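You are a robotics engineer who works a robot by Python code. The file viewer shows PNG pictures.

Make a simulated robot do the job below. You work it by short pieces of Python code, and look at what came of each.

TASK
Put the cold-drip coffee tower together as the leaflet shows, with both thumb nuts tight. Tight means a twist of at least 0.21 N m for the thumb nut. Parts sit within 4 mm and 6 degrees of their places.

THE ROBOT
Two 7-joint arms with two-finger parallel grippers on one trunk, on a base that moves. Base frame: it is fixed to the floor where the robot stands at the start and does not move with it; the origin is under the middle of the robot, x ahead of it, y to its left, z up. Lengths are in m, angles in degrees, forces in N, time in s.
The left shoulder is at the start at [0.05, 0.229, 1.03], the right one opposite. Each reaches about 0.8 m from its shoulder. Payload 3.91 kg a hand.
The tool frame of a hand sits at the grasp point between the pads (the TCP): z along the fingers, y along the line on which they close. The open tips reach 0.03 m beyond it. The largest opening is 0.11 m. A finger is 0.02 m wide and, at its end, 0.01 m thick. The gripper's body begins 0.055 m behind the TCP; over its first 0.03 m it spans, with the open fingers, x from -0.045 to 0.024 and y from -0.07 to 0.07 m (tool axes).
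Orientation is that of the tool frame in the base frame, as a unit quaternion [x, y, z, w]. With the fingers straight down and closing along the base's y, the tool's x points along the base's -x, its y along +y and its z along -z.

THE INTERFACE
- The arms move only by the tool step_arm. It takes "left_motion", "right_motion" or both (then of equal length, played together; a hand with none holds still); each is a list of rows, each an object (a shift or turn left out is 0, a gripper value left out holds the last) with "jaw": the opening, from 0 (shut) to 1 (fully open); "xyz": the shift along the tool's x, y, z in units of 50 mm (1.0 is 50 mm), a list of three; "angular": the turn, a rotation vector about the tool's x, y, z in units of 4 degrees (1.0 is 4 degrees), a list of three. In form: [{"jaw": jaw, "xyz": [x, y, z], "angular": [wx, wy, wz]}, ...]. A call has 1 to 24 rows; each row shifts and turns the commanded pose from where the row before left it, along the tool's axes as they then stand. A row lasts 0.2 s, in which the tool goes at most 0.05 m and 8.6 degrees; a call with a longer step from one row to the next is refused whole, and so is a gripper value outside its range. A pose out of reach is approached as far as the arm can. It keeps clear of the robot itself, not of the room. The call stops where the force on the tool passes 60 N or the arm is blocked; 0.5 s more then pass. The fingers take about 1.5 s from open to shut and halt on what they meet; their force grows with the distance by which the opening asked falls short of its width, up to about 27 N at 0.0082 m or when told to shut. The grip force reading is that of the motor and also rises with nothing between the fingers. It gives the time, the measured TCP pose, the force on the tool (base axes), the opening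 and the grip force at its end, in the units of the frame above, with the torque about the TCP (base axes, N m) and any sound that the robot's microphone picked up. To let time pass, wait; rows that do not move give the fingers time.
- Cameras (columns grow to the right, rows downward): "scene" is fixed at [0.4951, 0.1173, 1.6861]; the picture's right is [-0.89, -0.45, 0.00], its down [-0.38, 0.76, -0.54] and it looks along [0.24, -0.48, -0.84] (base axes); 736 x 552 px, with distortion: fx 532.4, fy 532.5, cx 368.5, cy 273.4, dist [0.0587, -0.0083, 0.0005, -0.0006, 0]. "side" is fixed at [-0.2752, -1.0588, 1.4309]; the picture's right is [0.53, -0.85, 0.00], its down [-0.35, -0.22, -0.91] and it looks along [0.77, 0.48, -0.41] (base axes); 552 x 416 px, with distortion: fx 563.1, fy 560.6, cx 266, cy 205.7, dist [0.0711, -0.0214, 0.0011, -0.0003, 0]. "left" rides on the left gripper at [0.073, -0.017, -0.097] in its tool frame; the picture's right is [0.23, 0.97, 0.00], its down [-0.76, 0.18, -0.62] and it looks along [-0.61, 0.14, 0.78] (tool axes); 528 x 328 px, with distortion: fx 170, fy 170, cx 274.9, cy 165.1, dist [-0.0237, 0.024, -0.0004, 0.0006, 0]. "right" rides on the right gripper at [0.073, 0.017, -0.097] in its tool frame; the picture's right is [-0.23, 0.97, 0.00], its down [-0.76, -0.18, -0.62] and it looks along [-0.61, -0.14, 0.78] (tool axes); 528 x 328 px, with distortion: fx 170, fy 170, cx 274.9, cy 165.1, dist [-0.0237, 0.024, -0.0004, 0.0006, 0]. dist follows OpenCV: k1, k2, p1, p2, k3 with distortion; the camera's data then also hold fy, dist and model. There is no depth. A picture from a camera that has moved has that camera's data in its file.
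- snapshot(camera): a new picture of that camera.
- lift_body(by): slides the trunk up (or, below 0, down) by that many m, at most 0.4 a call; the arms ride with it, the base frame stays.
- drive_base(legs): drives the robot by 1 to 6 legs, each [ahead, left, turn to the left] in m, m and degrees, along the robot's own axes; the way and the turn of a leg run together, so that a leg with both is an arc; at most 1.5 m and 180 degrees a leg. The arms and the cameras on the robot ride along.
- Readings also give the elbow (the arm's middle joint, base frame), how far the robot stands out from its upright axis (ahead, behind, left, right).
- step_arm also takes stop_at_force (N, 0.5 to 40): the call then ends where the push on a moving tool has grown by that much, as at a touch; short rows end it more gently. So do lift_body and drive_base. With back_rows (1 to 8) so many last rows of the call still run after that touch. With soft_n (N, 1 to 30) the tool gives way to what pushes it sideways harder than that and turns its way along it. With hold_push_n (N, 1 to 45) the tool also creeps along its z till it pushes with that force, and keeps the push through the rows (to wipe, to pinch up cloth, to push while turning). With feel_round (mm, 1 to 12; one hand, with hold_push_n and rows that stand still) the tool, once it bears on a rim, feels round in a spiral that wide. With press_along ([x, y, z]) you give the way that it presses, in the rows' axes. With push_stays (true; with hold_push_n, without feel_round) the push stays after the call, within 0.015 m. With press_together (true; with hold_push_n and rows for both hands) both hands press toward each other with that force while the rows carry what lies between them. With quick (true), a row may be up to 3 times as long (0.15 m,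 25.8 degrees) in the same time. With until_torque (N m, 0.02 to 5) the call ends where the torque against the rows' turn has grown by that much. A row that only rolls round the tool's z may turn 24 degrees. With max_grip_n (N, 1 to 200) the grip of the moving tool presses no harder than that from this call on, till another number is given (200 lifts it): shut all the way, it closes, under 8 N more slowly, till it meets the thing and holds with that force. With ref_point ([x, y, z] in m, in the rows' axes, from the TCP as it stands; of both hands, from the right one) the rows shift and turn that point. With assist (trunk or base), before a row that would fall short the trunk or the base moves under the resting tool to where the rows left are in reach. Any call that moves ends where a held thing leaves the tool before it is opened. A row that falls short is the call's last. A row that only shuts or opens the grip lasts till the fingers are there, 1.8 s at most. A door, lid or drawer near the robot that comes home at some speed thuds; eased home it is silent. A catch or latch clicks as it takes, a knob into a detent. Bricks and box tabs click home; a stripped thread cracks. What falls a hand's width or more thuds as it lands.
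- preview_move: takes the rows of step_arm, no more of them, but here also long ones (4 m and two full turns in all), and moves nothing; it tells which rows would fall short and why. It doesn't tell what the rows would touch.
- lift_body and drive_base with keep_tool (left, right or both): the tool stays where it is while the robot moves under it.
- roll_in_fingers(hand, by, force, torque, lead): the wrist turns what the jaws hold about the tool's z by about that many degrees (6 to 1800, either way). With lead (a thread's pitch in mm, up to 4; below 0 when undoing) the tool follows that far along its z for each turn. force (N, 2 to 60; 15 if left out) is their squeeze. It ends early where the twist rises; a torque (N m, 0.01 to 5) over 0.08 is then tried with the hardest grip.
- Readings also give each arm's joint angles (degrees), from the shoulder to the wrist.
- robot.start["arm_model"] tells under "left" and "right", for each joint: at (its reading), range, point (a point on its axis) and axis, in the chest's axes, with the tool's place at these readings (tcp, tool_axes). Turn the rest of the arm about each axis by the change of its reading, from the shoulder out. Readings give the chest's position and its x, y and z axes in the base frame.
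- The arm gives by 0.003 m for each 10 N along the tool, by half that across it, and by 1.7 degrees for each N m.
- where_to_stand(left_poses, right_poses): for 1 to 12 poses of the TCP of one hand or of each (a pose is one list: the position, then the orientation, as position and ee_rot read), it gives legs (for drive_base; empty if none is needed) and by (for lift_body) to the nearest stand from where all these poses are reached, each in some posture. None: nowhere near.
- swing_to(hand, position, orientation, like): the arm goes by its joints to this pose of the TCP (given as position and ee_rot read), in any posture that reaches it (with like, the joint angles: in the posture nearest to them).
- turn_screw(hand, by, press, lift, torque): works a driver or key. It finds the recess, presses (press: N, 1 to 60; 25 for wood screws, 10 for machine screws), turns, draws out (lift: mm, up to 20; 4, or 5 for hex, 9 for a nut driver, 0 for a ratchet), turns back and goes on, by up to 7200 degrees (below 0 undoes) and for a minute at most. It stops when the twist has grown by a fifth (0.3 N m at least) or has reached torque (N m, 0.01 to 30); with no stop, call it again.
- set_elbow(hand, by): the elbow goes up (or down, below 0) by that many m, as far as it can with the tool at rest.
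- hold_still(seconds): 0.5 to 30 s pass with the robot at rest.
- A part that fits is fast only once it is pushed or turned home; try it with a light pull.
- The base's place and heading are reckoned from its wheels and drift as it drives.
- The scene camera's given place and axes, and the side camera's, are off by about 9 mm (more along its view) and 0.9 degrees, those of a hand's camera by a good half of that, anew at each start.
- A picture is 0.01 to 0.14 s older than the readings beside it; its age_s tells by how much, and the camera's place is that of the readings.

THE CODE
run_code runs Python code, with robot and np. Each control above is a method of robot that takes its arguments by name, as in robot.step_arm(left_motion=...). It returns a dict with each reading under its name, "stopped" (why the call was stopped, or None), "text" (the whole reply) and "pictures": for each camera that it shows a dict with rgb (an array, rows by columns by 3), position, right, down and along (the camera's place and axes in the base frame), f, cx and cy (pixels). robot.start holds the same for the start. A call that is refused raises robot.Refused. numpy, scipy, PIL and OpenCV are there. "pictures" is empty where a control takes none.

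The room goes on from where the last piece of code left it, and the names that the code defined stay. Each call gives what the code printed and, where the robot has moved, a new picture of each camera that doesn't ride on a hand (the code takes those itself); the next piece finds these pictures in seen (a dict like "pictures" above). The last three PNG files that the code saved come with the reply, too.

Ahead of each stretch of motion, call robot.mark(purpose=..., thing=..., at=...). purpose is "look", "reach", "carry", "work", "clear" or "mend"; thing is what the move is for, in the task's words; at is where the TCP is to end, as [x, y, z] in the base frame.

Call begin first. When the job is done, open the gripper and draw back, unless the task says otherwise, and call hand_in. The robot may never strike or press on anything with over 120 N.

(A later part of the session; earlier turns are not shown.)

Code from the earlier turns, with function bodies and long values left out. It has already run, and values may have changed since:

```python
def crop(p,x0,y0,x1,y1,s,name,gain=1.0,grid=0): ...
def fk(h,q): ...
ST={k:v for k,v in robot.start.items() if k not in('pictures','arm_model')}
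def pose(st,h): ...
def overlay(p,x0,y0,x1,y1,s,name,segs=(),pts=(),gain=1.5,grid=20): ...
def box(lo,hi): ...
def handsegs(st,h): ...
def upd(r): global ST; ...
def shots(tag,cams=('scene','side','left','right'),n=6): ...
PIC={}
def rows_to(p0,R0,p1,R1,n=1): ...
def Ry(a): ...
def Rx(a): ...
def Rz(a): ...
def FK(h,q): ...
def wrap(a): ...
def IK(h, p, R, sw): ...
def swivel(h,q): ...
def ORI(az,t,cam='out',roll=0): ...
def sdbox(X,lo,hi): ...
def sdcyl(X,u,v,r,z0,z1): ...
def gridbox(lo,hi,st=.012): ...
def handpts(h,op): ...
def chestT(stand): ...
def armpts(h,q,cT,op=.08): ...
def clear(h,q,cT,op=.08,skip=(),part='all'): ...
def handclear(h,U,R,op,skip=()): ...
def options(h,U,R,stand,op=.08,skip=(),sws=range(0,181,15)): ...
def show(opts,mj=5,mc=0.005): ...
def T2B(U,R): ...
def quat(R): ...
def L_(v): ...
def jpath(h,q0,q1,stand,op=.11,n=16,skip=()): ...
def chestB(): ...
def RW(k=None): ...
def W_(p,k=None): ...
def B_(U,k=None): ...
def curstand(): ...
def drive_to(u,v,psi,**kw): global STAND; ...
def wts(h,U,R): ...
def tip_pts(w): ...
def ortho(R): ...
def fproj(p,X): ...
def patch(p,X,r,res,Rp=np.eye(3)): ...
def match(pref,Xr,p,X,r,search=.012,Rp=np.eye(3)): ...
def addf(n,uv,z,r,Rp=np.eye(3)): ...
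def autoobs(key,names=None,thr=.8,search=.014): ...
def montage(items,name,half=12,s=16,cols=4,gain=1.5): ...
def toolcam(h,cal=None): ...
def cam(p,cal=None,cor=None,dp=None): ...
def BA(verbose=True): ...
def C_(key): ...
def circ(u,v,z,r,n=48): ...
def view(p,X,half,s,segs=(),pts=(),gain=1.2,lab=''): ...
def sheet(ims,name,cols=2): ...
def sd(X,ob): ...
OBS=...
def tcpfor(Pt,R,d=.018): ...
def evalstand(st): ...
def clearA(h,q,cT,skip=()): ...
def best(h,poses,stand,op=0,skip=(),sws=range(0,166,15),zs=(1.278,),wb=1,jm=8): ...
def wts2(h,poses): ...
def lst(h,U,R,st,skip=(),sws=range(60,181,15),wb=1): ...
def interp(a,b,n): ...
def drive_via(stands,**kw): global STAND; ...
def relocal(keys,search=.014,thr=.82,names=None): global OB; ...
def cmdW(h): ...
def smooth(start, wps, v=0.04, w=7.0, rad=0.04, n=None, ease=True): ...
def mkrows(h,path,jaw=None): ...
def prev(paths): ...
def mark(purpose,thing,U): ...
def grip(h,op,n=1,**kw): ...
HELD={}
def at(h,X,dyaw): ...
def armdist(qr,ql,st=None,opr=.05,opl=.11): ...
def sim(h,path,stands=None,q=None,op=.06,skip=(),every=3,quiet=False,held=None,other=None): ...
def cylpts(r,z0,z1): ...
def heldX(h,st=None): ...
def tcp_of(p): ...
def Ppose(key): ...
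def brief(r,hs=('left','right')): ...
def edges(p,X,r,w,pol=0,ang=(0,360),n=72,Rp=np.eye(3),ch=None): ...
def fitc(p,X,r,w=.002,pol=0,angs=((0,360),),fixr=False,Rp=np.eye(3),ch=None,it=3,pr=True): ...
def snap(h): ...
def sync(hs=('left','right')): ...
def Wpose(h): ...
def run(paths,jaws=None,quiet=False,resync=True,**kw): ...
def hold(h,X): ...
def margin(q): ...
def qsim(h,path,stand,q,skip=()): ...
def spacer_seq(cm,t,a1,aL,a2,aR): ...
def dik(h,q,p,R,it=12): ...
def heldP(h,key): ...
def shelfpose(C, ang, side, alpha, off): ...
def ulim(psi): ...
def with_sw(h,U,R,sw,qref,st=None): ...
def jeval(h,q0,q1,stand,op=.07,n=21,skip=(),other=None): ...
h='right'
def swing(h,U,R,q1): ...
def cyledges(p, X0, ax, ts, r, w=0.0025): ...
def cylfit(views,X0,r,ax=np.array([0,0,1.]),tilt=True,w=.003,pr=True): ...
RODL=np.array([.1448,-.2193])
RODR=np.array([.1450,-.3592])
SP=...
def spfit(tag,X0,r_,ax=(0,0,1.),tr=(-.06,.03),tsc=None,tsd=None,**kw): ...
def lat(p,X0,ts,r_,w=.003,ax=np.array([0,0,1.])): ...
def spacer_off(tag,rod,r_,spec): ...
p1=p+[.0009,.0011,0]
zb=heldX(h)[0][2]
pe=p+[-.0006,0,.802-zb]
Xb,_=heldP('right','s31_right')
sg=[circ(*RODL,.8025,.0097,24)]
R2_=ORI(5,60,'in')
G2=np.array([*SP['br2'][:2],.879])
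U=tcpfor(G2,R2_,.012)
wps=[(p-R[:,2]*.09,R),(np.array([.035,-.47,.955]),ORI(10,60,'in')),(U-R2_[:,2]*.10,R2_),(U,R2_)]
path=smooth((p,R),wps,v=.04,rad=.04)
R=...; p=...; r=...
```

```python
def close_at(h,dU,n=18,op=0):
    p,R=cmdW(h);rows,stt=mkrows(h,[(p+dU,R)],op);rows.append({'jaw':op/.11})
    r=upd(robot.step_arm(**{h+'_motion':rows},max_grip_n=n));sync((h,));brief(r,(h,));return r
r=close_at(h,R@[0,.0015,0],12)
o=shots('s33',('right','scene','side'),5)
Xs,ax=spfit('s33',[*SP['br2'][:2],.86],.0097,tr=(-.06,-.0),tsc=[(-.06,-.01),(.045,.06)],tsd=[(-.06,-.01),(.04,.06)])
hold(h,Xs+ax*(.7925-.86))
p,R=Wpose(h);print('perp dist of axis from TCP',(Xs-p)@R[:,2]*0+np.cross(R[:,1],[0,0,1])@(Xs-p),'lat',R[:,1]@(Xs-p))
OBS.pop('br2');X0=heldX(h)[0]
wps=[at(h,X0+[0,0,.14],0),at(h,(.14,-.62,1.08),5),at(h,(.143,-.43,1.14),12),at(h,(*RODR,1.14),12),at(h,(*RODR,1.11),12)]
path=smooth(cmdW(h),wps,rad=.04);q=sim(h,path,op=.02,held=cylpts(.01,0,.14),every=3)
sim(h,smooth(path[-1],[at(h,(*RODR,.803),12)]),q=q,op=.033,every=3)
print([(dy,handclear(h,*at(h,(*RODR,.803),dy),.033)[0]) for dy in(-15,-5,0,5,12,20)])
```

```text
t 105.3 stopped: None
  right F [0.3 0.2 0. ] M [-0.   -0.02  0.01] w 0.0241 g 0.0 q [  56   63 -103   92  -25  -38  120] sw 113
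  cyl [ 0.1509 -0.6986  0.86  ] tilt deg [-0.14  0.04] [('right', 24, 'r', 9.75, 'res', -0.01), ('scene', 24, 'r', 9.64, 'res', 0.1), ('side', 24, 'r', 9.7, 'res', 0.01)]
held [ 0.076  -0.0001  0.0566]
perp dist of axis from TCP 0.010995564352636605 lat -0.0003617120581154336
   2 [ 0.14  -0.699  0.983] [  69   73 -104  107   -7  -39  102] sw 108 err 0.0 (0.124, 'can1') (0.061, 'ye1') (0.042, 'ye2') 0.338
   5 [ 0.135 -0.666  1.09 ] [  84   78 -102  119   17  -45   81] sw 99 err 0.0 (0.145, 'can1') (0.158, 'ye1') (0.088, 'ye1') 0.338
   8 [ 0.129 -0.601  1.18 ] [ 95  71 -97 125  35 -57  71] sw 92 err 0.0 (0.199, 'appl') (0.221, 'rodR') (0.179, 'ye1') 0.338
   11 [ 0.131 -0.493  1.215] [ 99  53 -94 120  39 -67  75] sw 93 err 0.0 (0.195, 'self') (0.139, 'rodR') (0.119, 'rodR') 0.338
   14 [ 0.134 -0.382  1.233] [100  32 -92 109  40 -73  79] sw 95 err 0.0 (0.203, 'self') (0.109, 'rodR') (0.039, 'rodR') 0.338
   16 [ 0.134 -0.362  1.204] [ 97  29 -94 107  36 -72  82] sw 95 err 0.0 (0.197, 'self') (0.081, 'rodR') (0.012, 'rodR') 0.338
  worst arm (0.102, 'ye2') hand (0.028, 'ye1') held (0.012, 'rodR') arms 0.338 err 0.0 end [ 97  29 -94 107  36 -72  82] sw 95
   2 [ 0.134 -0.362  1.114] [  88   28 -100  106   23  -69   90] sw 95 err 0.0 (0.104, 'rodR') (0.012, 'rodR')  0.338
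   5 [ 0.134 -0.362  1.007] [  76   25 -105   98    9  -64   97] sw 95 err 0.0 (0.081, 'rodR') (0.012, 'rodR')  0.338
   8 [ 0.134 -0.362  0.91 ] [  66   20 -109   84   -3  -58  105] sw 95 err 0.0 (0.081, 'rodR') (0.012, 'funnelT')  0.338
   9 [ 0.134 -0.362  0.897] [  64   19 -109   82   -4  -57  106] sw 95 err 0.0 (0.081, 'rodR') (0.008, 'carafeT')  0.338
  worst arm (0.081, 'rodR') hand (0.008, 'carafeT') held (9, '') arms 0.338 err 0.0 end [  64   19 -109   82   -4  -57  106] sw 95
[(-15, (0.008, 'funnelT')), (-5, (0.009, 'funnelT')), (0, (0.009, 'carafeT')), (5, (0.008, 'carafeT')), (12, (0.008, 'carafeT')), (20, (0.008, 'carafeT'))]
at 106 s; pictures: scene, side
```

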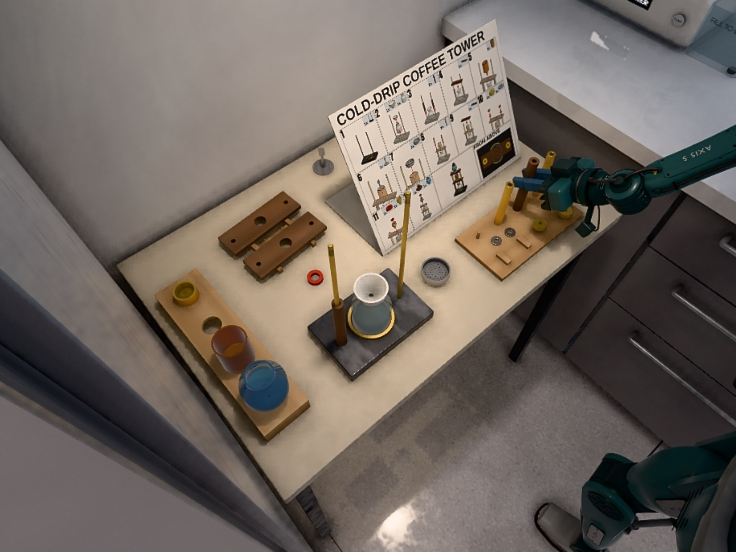

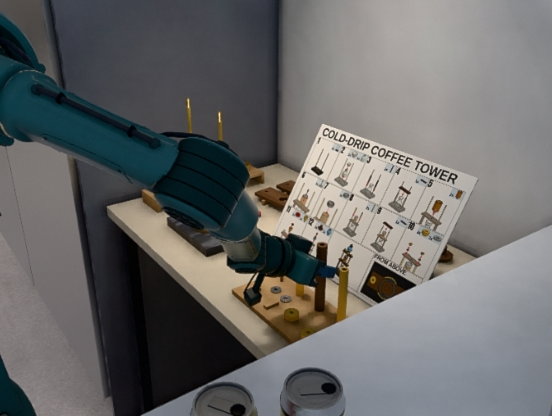

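```python
def close_at(h,dU,n=18,op=0):
    p,R=cmdW(h);rows=[]
    if np.linalg.norm(dU)>.0006: rows,stt=mkrows(h,[(p+dU,R)])
    rows.append({'jaw':op/.11})
    r=upd(robot.step_arm(**{h+'_motion':rows},max_grip_n=n));sync((h,));brief(r,(h,));return r
r=upd(robot.hold_still(seconds=.5));brief(r,(h,));sync((h,))
if ST['right_gripper_force']>8:
    o=shots('s33',('right','scene','side'),5)
    Xs,ax=spfit('s33',[*SP['br2'][:2],.86],.0097,tr=(-.06,-.0),tsc=[(-.06,-.01),(.045,.06)],tsd=[(-.06,-.01),(.04,.06)])
    hold(h,Xs+ax*(.7925-.86));X0=heldX(h)[0]
    wps=[at(h,X0+[0,0,.14],0),at(h,(.14,-.62,1.08),5),at(h,(.143,-.43,1.14),12),at(h,(*RODR,1.14),12),at(h,(*RODR,1.108),12)]
    path=smooth(cmdW(h),wps,rad=.04);mark('carry','wooden spacer',at(h,(*RODR,.803),12)[0]);r=run({h:path})
    o=shots('s34',('right','scene','side'),6)
    d=spacer_off('s34',RODR,.0097,{'right':((.004,.07),(-.011,-.002)),'scene':((.002,.014),(-.08,-.03)),'side':((.001,.008),(-.06,-.02))})
    Xb,_=heldP('right','s34_right');sg=[circ(*Xb,.0097,24),circ(*RODR,1.1,.004,16)]
    sheet([view(C_('s34_right'),Xb,22,14,sg),view(C_('s34_scene'),Xb+[0,0,.01],22,14,sg),view(C_('s34_side'),Xb,15,20,sg,gain=1.6)],'a.png')
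```

```text
t 106.1 stopped: None
  right F [-0.1  0.1 -0.1] M [-0.    0.01  0.  ] w 0.0193 g 10.0 q [  56   63 -103   92  -25  -38  120] sw 113
  cyl [ 0.1509 -0.6984  0.86  ] tilt deg [-0.12  0.15] [('right', 24, 'r', 9.76, 'res', -0.02), ('scene', 24, 'r', 9.62, 'res', 0.06), ('side', 24, 'r', 9.73, 'res', 0.03)]
held [ 0.076  -0.0001  0.0566]
right at [ 0.1367 -0.3621  1.2025] track err mm [ 2.5 -0.1  0.4] deg [ 0.23 -0.    0.24]
t 109.9 stopped: None
  right F [-0.6 -0.8  0.6] M [ 0.02 -0.    0.04] w 0.0193 g 10.5 q [ 97  29 -94 107  36 -72  82] sw 95
model bottom [ 0.1475 -0.3589  1.1084] axis deg [-0.   -0.23]
right n [ 0.14 -0.99] spacer 0.01 tilt 0.01 r 9.57 sd 0.02 | rod -0.72 r 3.75 sd 0.01 | model 0.08
scene n [-0.72 -0.69] spacer -0.36 tilt -0.58 r 9.7 sd 0.06 | rod -0.04 r 3.93 sd 0.15 | model -1.97
side n [ 0.86 -0.5 ] spacer 0.84 tilt 1.7 r 9.45 sd 0.0 | rod 0.43 r 3.94 sd 0.11 | model 1.99
offset mm [ 0.52 -0.39] res [-0.27  0.22  0.23]
at 110 s; pictures: scene, side, a.png
```

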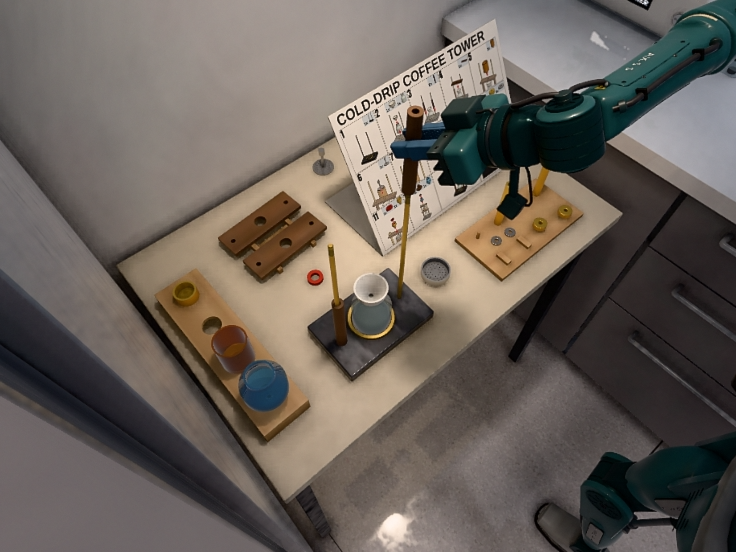

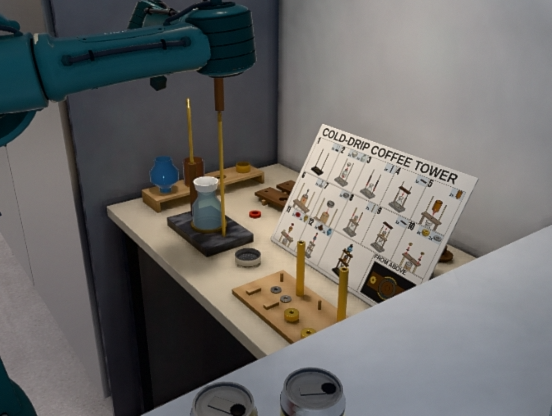

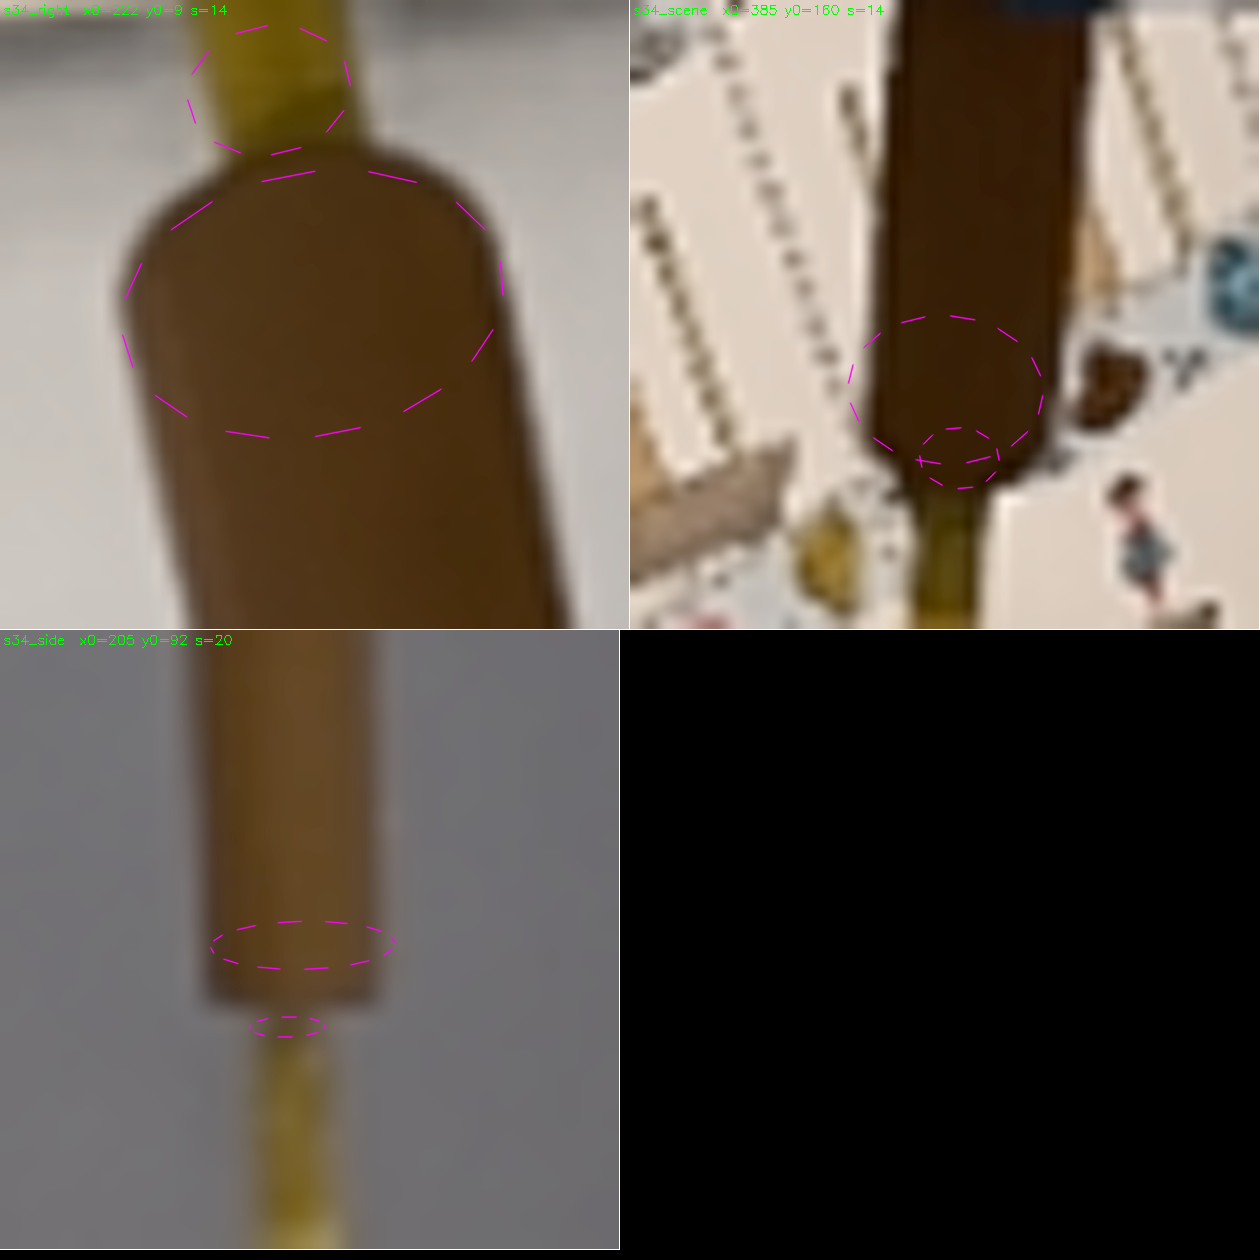

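```python
p,R=cmdW(h);p1=p+[-.0004,.0006,0]
path=[(p1-[0,0,.001],R)]+[(p1-[0,0,.001+.004*i],R) for i in range(1,11)]
r=run({h:path},stop_at_force=3.5);print(heldX(h)[0],np.degrees(heldX(h)[1][:2,2]))
o=shots('s35',('right','scene','side'),5);zb=heldX(h)[0][2]
d=spacer_off('s35',RODR,.0097,{'right':((.004,.07),(zb-1.1-.019,zb-1.1-.011)),'scene':((.002,.014),(zb-1.1-.07,zb-1.1-.03)),'side':((.001,.008),(zb-1.1-.05,zb-1.1-.015))})
```

```text
right at [ 0.1342 -0.3622  1.1612] track err mm [-2.  -0.6 -0.3] deg [ 0.09 -0.03 -0.08]
t 112.5 stopped: None
  right F [1.  0.8 0.2] M [-0.01  0.04  0.01] w 0.0193 g 10.6 q [ 92  29 -97 107  30 -70  86] sw 95
[ 0.1451 -0.3588  1.0671] [-0.0284 -0.3204]
model bottom [ 0.1451 -0.3588  1.0671] axis deg [-0.03 -0.32]
right n [ 0.14 -0.99] spacer -0.58 tilt 0.17 r 9.76 sd 0.01 | rod -1.18 r 4.0 sd 0.03 | model -0.38
scene n [-0.72 -0.69] spacer 0.68 tilt 2.14 r 9.63 sd 0.05 | rod -0.36 r 4.49 sd 0.18 | model -0.33
side n [ 0.86 -0.5 ] spacer -0.48 tilt 0.64 r 9.61 sd 0.01 | rod 0.72 r 4.08 sd 0.1 | model -0.13
offset mm [-1.35 -0.47] res [-0.32  0.26  0.27]
at 113 s; pictures: scene, side
```

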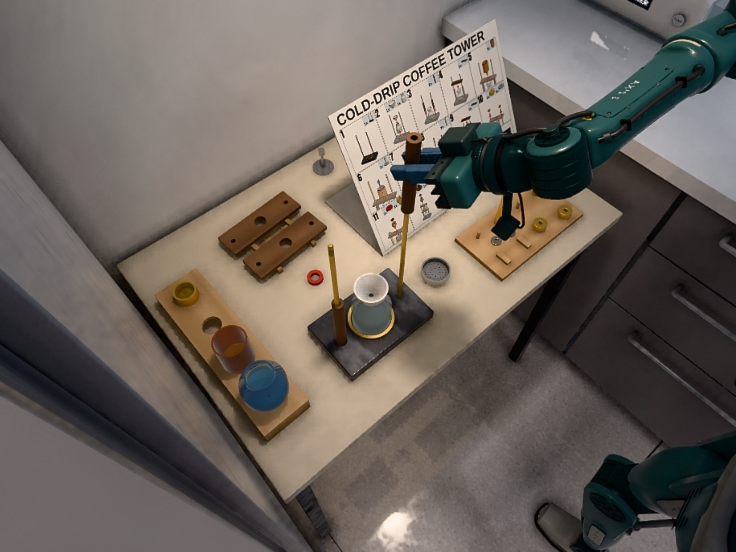

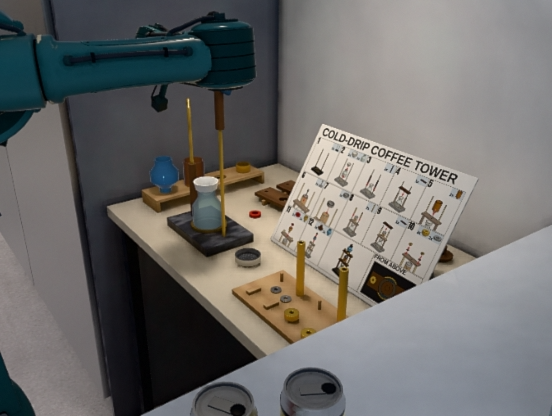

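```python
import inspect
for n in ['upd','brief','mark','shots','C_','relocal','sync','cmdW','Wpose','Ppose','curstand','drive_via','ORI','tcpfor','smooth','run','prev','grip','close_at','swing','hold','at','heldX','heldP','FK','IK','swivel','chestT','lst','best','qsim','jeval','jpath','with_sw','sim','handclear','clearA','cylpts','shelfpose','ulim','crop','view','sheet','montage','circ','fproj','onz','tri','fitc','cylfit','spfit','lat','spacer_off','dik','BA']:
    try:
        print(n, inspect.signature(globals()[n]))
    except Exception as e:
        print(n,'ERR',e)
print(OBS)
print(heldX('right'), cmdW('right'), Wpose('right'))
print(HELD)
```

```text
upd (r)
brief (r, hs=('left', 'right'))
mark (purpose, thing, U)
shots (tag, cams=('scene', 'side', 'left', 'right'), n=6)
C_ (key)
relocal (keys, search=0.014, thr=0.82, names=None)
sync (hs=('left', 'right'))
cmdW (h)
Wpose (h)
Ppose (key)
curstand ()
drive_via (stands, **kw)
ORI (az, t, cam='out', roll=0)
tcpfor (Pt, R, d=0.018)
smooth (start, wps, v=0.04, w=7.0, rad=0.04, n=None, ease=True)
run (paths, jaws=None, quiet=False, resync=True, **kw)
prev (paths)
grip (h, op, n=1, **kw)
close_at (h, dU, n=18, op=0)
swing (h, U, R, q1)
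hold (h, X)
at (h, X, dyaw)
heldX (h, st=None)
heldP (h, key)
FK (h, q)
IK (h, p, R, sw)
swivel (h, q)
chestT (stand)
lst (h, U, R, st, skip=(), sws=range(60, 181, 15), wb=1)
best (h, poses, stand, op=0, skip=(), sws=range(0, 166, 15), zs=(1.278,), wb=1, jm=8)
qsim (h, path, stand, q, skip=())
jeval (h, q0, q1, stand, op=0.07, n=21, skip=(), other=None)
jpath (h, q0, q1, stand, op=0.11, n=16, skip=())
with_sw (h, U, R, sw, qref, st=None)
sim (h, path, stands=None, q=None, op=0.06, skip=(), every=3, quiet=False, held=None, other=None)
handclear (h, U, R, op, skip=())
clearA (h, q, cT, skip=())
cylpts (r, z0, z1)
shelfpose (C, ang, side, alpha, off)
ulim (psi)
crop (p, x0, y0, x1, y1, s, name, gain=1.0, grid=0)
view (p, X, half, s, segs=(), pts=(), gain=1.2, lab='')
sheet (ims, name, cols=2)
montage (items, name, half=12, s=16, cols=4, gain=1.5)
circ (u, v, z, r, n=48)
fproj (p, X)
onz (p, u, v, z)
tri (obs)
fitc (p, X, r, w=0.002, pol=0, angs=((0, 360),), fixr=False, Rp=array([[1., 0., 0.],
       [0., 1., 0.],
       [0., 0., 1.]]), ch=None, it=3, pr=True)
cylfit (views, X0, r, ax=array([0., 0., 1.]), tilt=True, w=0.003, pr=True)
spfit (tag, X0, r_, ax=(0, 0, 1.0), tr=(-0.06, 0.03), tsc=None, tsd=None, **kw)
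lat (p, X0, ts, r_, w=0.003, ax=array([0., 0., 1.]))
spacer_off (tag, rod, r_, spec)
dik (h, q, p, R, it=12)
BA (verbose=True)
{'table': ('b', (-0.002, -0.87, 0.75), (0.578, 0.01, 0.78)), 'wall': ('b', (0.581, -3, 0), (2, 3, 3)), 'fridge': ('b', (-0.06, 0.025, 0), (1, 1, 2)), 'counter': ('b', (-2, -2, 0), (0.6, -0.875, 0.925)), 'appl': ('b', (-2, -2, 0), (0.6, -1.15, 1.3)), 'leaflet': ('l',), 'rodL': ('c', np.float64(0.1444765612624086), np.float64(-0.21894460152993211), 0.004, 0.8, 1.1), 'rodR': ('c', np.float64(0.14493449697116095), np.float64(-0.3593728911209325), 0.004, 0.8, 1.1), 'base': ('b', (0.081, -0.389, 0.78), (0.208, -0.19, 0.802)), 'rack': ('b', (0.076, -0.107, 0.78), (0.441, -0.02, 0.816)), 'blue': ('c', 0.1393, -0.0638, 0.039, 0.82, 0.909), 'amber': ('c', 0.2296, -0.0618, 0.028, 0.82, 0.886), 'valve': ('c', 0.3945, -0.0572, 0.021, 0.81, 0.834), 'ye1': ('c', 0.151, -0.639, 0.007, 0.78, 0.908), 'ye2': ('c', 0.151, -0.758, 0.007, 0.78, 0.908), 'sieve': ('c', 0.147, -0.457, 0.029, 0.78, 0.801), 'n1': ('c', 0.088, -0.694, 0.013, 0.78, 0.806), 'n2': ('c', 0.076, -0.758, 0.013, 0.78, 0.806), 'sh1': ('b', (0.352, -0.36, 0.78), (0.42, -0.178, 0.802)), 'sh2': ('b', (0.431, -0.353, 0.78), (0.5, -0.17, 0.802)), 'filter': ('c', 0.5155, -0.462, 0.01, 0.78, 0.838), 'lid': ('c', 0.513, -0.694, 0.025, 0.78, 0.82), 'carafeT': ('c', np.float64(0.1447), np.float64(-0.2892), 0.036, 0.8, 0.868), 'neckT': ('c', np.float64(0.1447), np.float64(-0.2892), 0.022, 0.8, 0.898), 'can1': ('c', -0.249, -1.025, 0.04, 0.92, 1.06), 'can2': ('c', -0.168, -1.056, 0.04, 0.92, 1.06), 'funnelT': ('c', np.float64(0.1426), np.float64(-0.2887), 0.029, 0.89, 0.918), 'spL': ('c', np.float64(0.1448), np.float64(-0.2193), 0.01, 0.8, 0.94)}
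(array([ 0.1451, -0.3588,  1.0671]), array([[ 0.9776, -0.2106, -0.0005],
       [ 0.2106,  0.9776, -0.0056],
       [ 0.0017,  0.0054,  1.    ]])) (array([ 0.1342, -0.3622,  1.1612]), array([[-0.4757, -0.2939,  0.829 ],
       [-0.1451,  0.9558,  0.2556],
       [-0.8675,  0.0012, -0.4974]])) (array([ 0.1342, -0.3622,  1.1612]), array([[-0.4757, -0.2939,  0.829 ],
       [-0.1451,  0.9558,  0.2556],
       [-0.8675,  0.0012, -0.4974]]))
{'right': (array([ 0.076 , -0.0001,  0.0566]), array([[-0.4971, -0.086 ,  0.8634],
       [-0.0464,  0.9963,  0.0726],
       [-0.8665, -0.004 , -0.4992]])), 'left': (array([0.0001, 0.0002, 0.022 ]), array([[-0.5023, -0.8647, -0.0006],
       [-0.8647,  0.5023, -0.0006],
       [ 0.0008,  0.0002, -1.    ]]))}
at 113 s; pictures: none, as the robot has not moved
```

```python
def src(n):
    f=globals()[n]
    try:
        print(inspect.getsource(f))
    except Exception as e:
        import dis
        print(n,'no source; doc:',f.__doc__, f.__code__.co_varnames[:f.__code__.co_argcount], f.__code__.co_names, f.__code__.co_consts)
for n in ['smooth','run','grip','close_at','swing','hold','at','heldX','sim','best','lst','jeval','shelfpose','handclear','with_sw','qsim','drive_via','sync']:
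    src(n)
```

```text
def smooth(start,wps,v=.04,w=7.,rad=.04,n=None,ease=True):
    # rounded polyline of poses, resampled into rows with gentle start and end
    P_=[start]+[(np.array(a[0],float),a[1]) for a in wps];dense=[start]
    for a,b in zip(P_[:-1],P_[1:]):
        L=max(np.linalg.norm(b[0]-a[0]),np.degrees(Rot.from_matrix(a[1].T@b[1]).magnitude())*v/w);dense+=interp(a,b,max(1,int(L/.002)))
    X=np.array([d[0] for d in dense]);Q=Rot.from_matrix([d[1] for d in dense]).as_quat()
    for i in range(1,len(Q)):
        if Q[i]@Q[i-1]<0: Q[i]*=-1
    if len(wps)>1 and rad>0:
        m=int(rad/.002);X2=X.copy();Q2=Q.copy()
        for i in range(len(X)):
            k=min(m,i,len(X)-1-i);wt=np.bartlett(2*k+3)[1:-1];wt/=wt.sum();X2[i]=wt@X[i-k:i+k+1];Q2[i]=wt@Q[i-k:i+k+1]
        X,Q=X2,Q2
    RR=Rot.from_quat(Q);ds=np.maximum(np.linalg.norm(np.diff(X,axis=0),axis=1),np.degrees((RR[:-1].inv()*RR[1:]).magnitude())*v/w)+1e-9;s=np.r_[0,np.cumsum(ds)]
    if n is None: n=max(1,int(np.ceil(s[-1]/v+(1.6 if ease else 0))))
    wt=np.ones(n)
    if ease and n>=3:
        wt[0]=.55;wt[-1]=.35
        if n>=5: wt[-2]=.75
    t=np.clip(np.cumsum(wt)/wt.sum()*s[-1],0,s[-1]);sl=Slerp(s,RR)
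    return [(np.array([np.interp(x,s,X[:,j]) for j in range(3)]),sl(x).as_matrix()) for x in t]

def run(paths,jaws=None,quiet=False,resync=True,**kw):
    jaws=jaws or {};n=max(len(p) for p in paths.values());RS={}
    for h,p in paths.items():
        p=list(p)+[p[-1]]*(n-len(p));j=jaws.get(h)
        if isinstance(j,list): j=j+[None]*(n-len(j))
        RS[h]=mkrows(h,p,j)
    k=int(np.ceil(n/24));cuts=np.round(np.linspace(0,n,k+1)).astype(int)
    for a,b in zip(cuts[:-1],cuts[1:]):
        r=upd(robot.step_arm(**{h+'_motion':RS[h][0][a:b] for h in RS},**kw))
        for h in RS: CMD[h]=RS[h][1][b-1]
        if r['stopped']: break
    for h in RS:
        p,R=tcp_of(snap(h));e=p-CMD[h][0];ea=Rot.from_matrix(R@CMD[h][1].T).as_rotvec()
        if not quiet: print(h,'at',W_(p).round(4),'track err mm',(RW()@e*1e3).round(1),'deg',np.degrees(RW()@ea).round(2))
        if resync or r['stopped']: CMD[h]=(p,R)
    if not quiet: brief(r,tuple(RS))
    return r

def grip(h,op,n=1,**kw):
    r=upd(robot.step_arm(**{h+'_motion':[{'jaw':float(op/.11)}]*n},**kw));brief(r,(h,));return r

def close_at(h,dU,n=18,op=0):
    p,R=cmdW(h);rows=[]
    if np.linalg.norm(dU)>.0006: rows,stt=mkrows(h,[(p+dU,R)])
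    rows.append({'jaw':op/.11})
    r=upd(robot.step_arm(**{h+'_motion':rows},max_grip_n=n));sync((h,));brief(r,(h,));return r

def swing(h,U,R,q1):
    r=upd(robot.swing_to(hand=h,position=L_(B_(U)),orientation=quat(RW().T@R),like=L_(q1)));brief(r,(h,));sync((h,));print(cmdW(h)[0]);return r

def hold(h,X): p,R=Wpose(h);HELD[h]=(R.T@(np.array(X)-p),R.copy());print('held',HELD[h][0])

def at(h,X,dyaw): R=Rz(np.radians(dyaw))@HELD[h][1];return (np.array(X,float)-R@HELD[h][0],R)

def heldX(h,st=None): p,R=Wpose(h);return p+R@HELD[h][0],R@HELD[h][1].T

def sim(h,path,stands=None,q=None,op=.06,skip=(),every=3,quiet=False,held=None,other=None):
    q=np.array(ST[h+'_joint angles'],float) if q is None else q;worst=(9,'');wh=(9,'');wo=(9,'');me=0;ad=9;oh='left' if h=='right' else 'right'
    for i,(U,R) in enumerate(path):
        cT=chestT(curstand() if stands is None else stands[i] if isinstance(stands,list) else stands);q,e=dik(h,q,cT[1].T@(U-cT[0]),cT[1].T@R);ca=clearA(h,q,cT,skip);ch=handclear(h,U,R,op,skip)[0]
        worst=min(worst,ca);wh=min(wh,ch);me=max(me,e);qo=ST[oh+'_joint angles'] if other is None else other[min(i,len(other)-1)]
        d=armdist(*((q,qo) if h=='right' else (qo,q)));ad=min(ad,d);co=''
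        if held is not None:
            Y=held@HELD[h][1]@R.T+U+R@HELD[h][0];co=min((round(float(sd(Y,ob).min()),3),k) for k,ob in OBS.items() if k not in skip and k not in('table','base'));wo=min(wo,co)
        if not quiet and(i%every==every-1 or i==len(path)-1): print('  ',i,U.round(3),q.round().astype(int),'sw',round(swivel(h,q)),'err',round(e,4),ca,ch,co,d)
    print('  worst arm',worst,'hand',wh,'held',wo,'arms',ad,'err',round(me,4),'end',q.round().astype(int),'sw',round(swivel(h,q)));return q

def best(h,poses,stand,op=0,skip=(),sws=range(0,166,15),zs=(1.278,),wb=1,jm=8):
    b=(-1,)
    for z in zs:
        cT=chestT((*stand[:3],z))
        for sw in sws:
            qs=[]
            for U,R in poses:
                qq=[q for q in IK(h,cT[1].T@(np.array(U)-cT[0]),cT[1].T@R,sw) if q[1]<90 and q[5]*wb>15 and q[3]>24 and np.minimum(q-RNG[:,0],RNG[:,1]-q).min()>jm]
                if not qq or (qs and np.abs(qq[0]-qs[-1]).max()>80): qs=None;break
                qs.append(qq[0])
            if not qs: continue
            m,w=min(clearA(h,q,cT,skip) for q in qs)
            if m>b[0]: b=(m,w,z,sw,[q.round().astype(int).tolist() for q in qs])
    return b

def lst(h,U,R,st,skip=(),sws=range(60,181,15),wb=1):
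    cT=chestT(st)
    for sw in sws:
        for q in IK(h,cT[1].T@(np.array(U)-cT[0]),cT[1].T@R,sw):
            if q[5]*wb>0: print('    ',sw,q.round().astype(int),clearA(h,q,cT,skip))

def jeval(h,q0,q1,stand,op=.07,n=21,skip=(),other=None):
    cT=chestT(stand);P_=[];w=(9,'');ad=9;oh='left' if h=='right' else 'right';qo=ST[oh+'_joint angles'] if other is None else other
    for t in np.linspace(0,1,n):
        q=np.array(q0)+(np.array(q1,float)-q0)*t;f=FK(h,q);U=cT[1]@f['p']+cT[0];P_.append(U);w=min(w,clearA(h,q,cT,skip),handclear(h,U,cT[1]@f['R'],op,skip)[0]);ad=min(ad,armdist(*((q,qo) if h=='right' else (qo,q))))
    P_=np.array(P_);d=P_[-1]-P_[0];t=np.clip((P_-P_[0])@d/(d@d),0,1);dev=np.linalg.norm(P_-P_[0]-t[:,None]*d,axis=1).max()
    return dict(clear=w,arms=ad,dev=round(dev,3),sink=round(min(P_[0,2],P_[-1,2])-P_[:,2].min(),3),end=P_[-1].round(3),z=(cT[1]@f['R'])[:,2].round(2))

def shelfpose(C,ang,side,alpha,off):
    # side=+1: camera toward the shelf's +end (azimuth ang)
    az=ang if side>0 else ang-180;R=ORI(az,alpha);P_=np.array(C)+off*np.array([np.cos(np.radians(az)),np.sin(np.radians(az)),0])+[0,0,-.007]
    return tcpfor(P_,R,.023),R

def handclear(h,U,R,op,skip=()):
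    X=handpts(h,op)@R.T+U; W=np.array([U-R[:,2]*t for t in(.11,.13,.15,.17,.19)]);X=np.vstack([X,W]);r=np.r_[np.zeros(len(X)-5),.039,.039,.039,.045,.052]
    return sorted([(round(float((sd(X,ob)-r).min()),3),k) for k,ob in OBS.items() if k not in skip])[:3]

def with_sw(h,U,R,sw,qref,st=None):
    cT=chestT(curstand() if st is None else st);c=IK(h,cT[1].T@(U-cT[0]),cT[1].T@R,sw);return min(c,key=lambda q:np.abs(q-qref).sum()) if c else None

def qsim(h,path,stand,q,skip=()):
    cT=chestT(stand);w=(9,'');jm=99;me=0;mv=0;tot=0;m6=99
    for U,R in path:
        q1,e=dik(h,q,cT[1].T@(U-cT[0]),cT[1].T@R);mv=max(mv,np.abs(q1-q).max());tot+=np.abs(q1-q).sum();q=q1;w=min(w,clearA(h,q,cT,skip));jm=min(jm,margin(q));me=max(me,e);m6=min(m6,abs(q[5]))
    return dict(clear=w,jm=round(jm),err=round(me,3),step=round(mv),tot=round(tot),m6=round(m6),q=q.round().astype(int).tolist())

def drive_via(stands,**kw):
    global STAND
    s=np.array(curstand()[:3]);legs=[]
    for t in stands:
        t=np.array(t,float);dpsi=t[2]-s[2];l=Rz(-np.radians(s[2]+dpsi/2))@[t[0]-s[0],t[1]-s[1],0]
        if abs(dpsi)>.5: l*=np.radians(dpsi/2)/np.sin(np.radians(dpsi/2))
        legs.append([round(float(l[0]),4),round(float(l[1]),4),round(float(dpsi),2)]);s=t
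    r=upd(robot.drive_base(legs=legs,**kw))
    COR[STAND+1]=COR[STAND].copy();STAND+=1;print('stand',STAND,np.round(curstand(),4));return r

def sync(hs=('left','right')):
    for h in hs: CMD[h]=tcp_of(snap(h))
at 113 s; pictures: none, as the robot has not moved
```

```python
h='right'
p,R=cmdW(h);X,_=heldX(h)
d=np.array([.0006,.0003,0.82-X[2]])
path=smooth((p,R),[(p+[.0006,.0003,-.02],R),(p+d,R)],v=.015,rad=.005)
sim(h,path,op=.02,skip=('rodR',),every=4)
print(len(path))
```

```text
3 [ 0.135 -0.362  1.111] [  87   28 -100  105   22  -68   90] sw 95 err 0.0 (0.182, 'rodL') (0.112, 'rodL')  0.338
   7 [ 0.135 -0.362  1.055] [  81   27 -103  102   15  -66   94] sw 95 err 0.0 (0.17, 'rodL') (0.111, 'rodL')  0.338
   11 [ 0.135 -0.362  0.999] [  75   25 -106   96    7  -63   98] sw 95 err 0.0 (0.169, 'rodL') (0.061, 'funnelT')  0.338
   15 [ 0.135 -0.362  0.943] [  69   22 -108   89    0  -59  103] sw 95 err 0.0 (0.118, 'funnelT') (0.019, 'funnelT')  0.338
   18 [ 0.135 -0.362  0.914] [  66   20 -108   84   -3  -57  105] sw 95 err 0.0 (0.103, 'funnelT') (0.018, 'funnelT')  0.338
  worst arm (0.103, 'funnelT') hand (0.018, 'funnelT') held (9, '') arms 0.338 err 0.0 end [  66   20 -108   84   -3  -57  105] sw 95
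19
at 113 s; pictures: none, as the robot has not moved
```

```python
mark('carry','wooden spacer (second) onto the right rod',p+d+[0,0,-.0165])
r=run({h:path},resync=False)
if not r['stopped'] and np.linalg.norm(r['right_force'] if 'right_force' in r else [0])<6:
    p1,R1=cmdW(h)
    r=run({h:[(p1+[0,0,-.004*i],R1) for i in range(1,7)]},stop_at_force=4)
print(heldX(h));print([k for k in r.keys()])
```

```text
right at [ 0.135  -0.362   0.9129] track err mm [ 0.1 -0.1 -1.2] deg [0.01 0.13 0.04]
t 116.6 stopped: None
  right F [-0.9 -0.5  0.1] M [-0.01 -0.   -0.03] w 0.0193 g 10.6 q [  66   21 -108   84   -3  -57  104] sw 94
right at [ 0.1357 -0.3617  0.8988] track err mm [0.9 0.1 8.7] deg [-0.04  0.07 -0.02]
t 118.3 stopped: stopped in row 6 (right hand): the force on the tool changed by as much as was asked; the commanded pose now lies on the row's line, as far along as the tool got
  right F [0.2 0.5 0.2] M [0.01 0.   0.02] w 0.0193 g 10.7 q [  65   20 -109   82   -4  -56  106] sw 95
  > stopped in row 6 (right hand): the force on the tool changed by as much as was asked; the commanded pose now lies on the row's line, as far along as the tool got
(array([ 0.1464, -0.3584,  0.8047]), array([[ 0.9777, -0.2102,  0.0008],
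       [ 0.2102,  0.9777, -0.0049],
       [ 0.0003,  0.005 ,  1.    ]]))
['stopped', 'text', 'time_s', 'left_position', 'left_ee_rot', 'left_force', 'left_ft_torque', 'left_gripper_width', 'left_gripper_force', 'left_joint angles', 'left_elbow', 'right_position', 'right_ee_rot', 'right_force', 'right_ft_torque', 'right_gripper_width', 'right_gripper_force', 'right_joint angles', 'right_elbow', "right joints allow a turn about the tool's z of", 'trunk travel left (down, up)', 'robot x, y, heading', 'stands out', 'chest position', 'chest axes', 'stops so far', 'stopped in row 6 (right hand)', 'pictures']
at 118 s; pictures: scene, side
```

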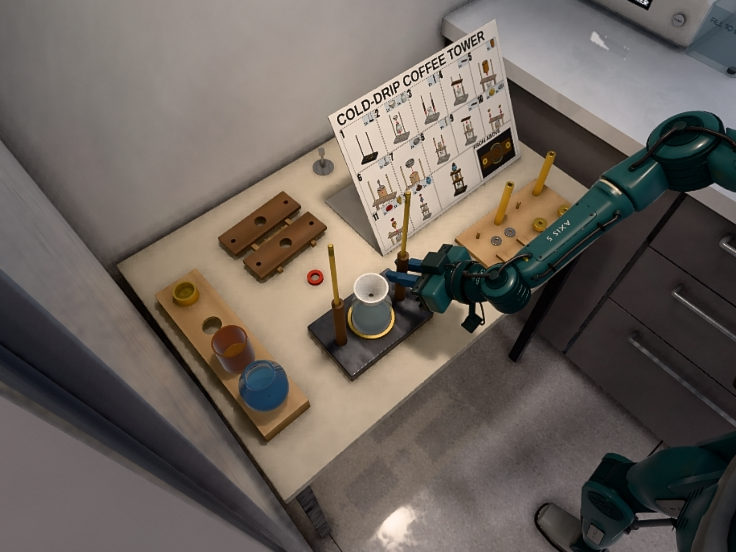

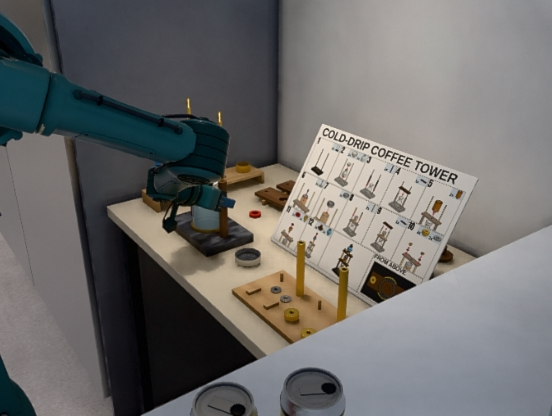

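```python
p,R=cmdW(h)
mark('clear','wooden spacer (second)',p-R[:,2]*.09)
grip(h,.033)
OBS['spR']=('c',*RODR[:2],.01,.8,.94)
path=smooth((p,R),[(p-R[:,2]*.09,R)],v=.035)
sim(h,path,op=.033,skip=('rodR','spR'),quiet=True)
r=run({h:path})
shots('s36')
print(curstand())
```

```text
t 119.0 stopped: None
  right F [0.1 0.8 1.3] M [ 0.01  0.   -0.01] w 0.0336 g 0.0 q [  65   20 -109   82   -4  -56  106] sw 95
  worst arm (0.109, 'funnelT') hand (0.013, 'funnelT') held (9, '') arms 0.338 err 0.0 end [  66   28 -110  106   -5  -72  105] sw 92
right at [ 0.0619 -0.3851  0.9434] track err mm [ 0.8 -0.4 -0.2] deg [0.05 0.03 0.04]
t 120.5 stopped: None
  right F [-0.1 -0.3 -0.3] M [ 0.02 -0.03 -0.02] w 0.0336 g 0.0 q [  66   28 -109  106   -5  -71  104] sw 91
(np.float64(-0.4410374796496579), np.float64(-0.4100435376737781), np.float64(10.083618481833339), np.float64(1.2782))
at 120 s; pictures: scene, side
```

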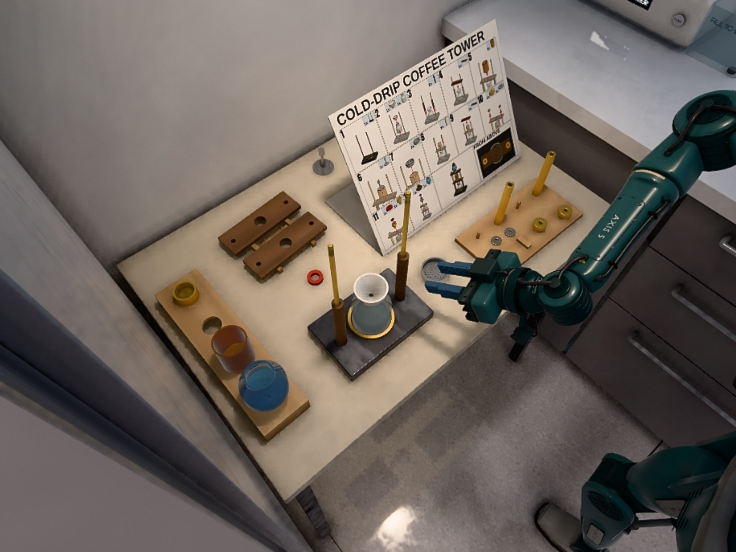

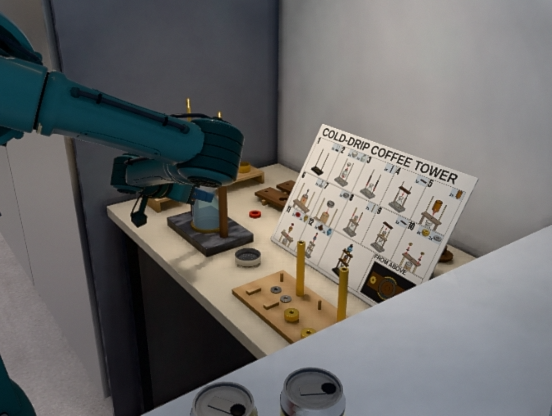

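```python
P=shots('s36',('scene',),n=16)
crop(PIC['s36_scene'],320,10,530,260,5,'a.png')
crop(PIC['s36_scene'],140,170,450,450,4,'b.png',gain=1.3)
crop(PIC['s36_right'],0,0,528,328,2,'c.png',gain=1.2)
```

```text
at 120 s; pictures: a.png, b.png, c.png
```

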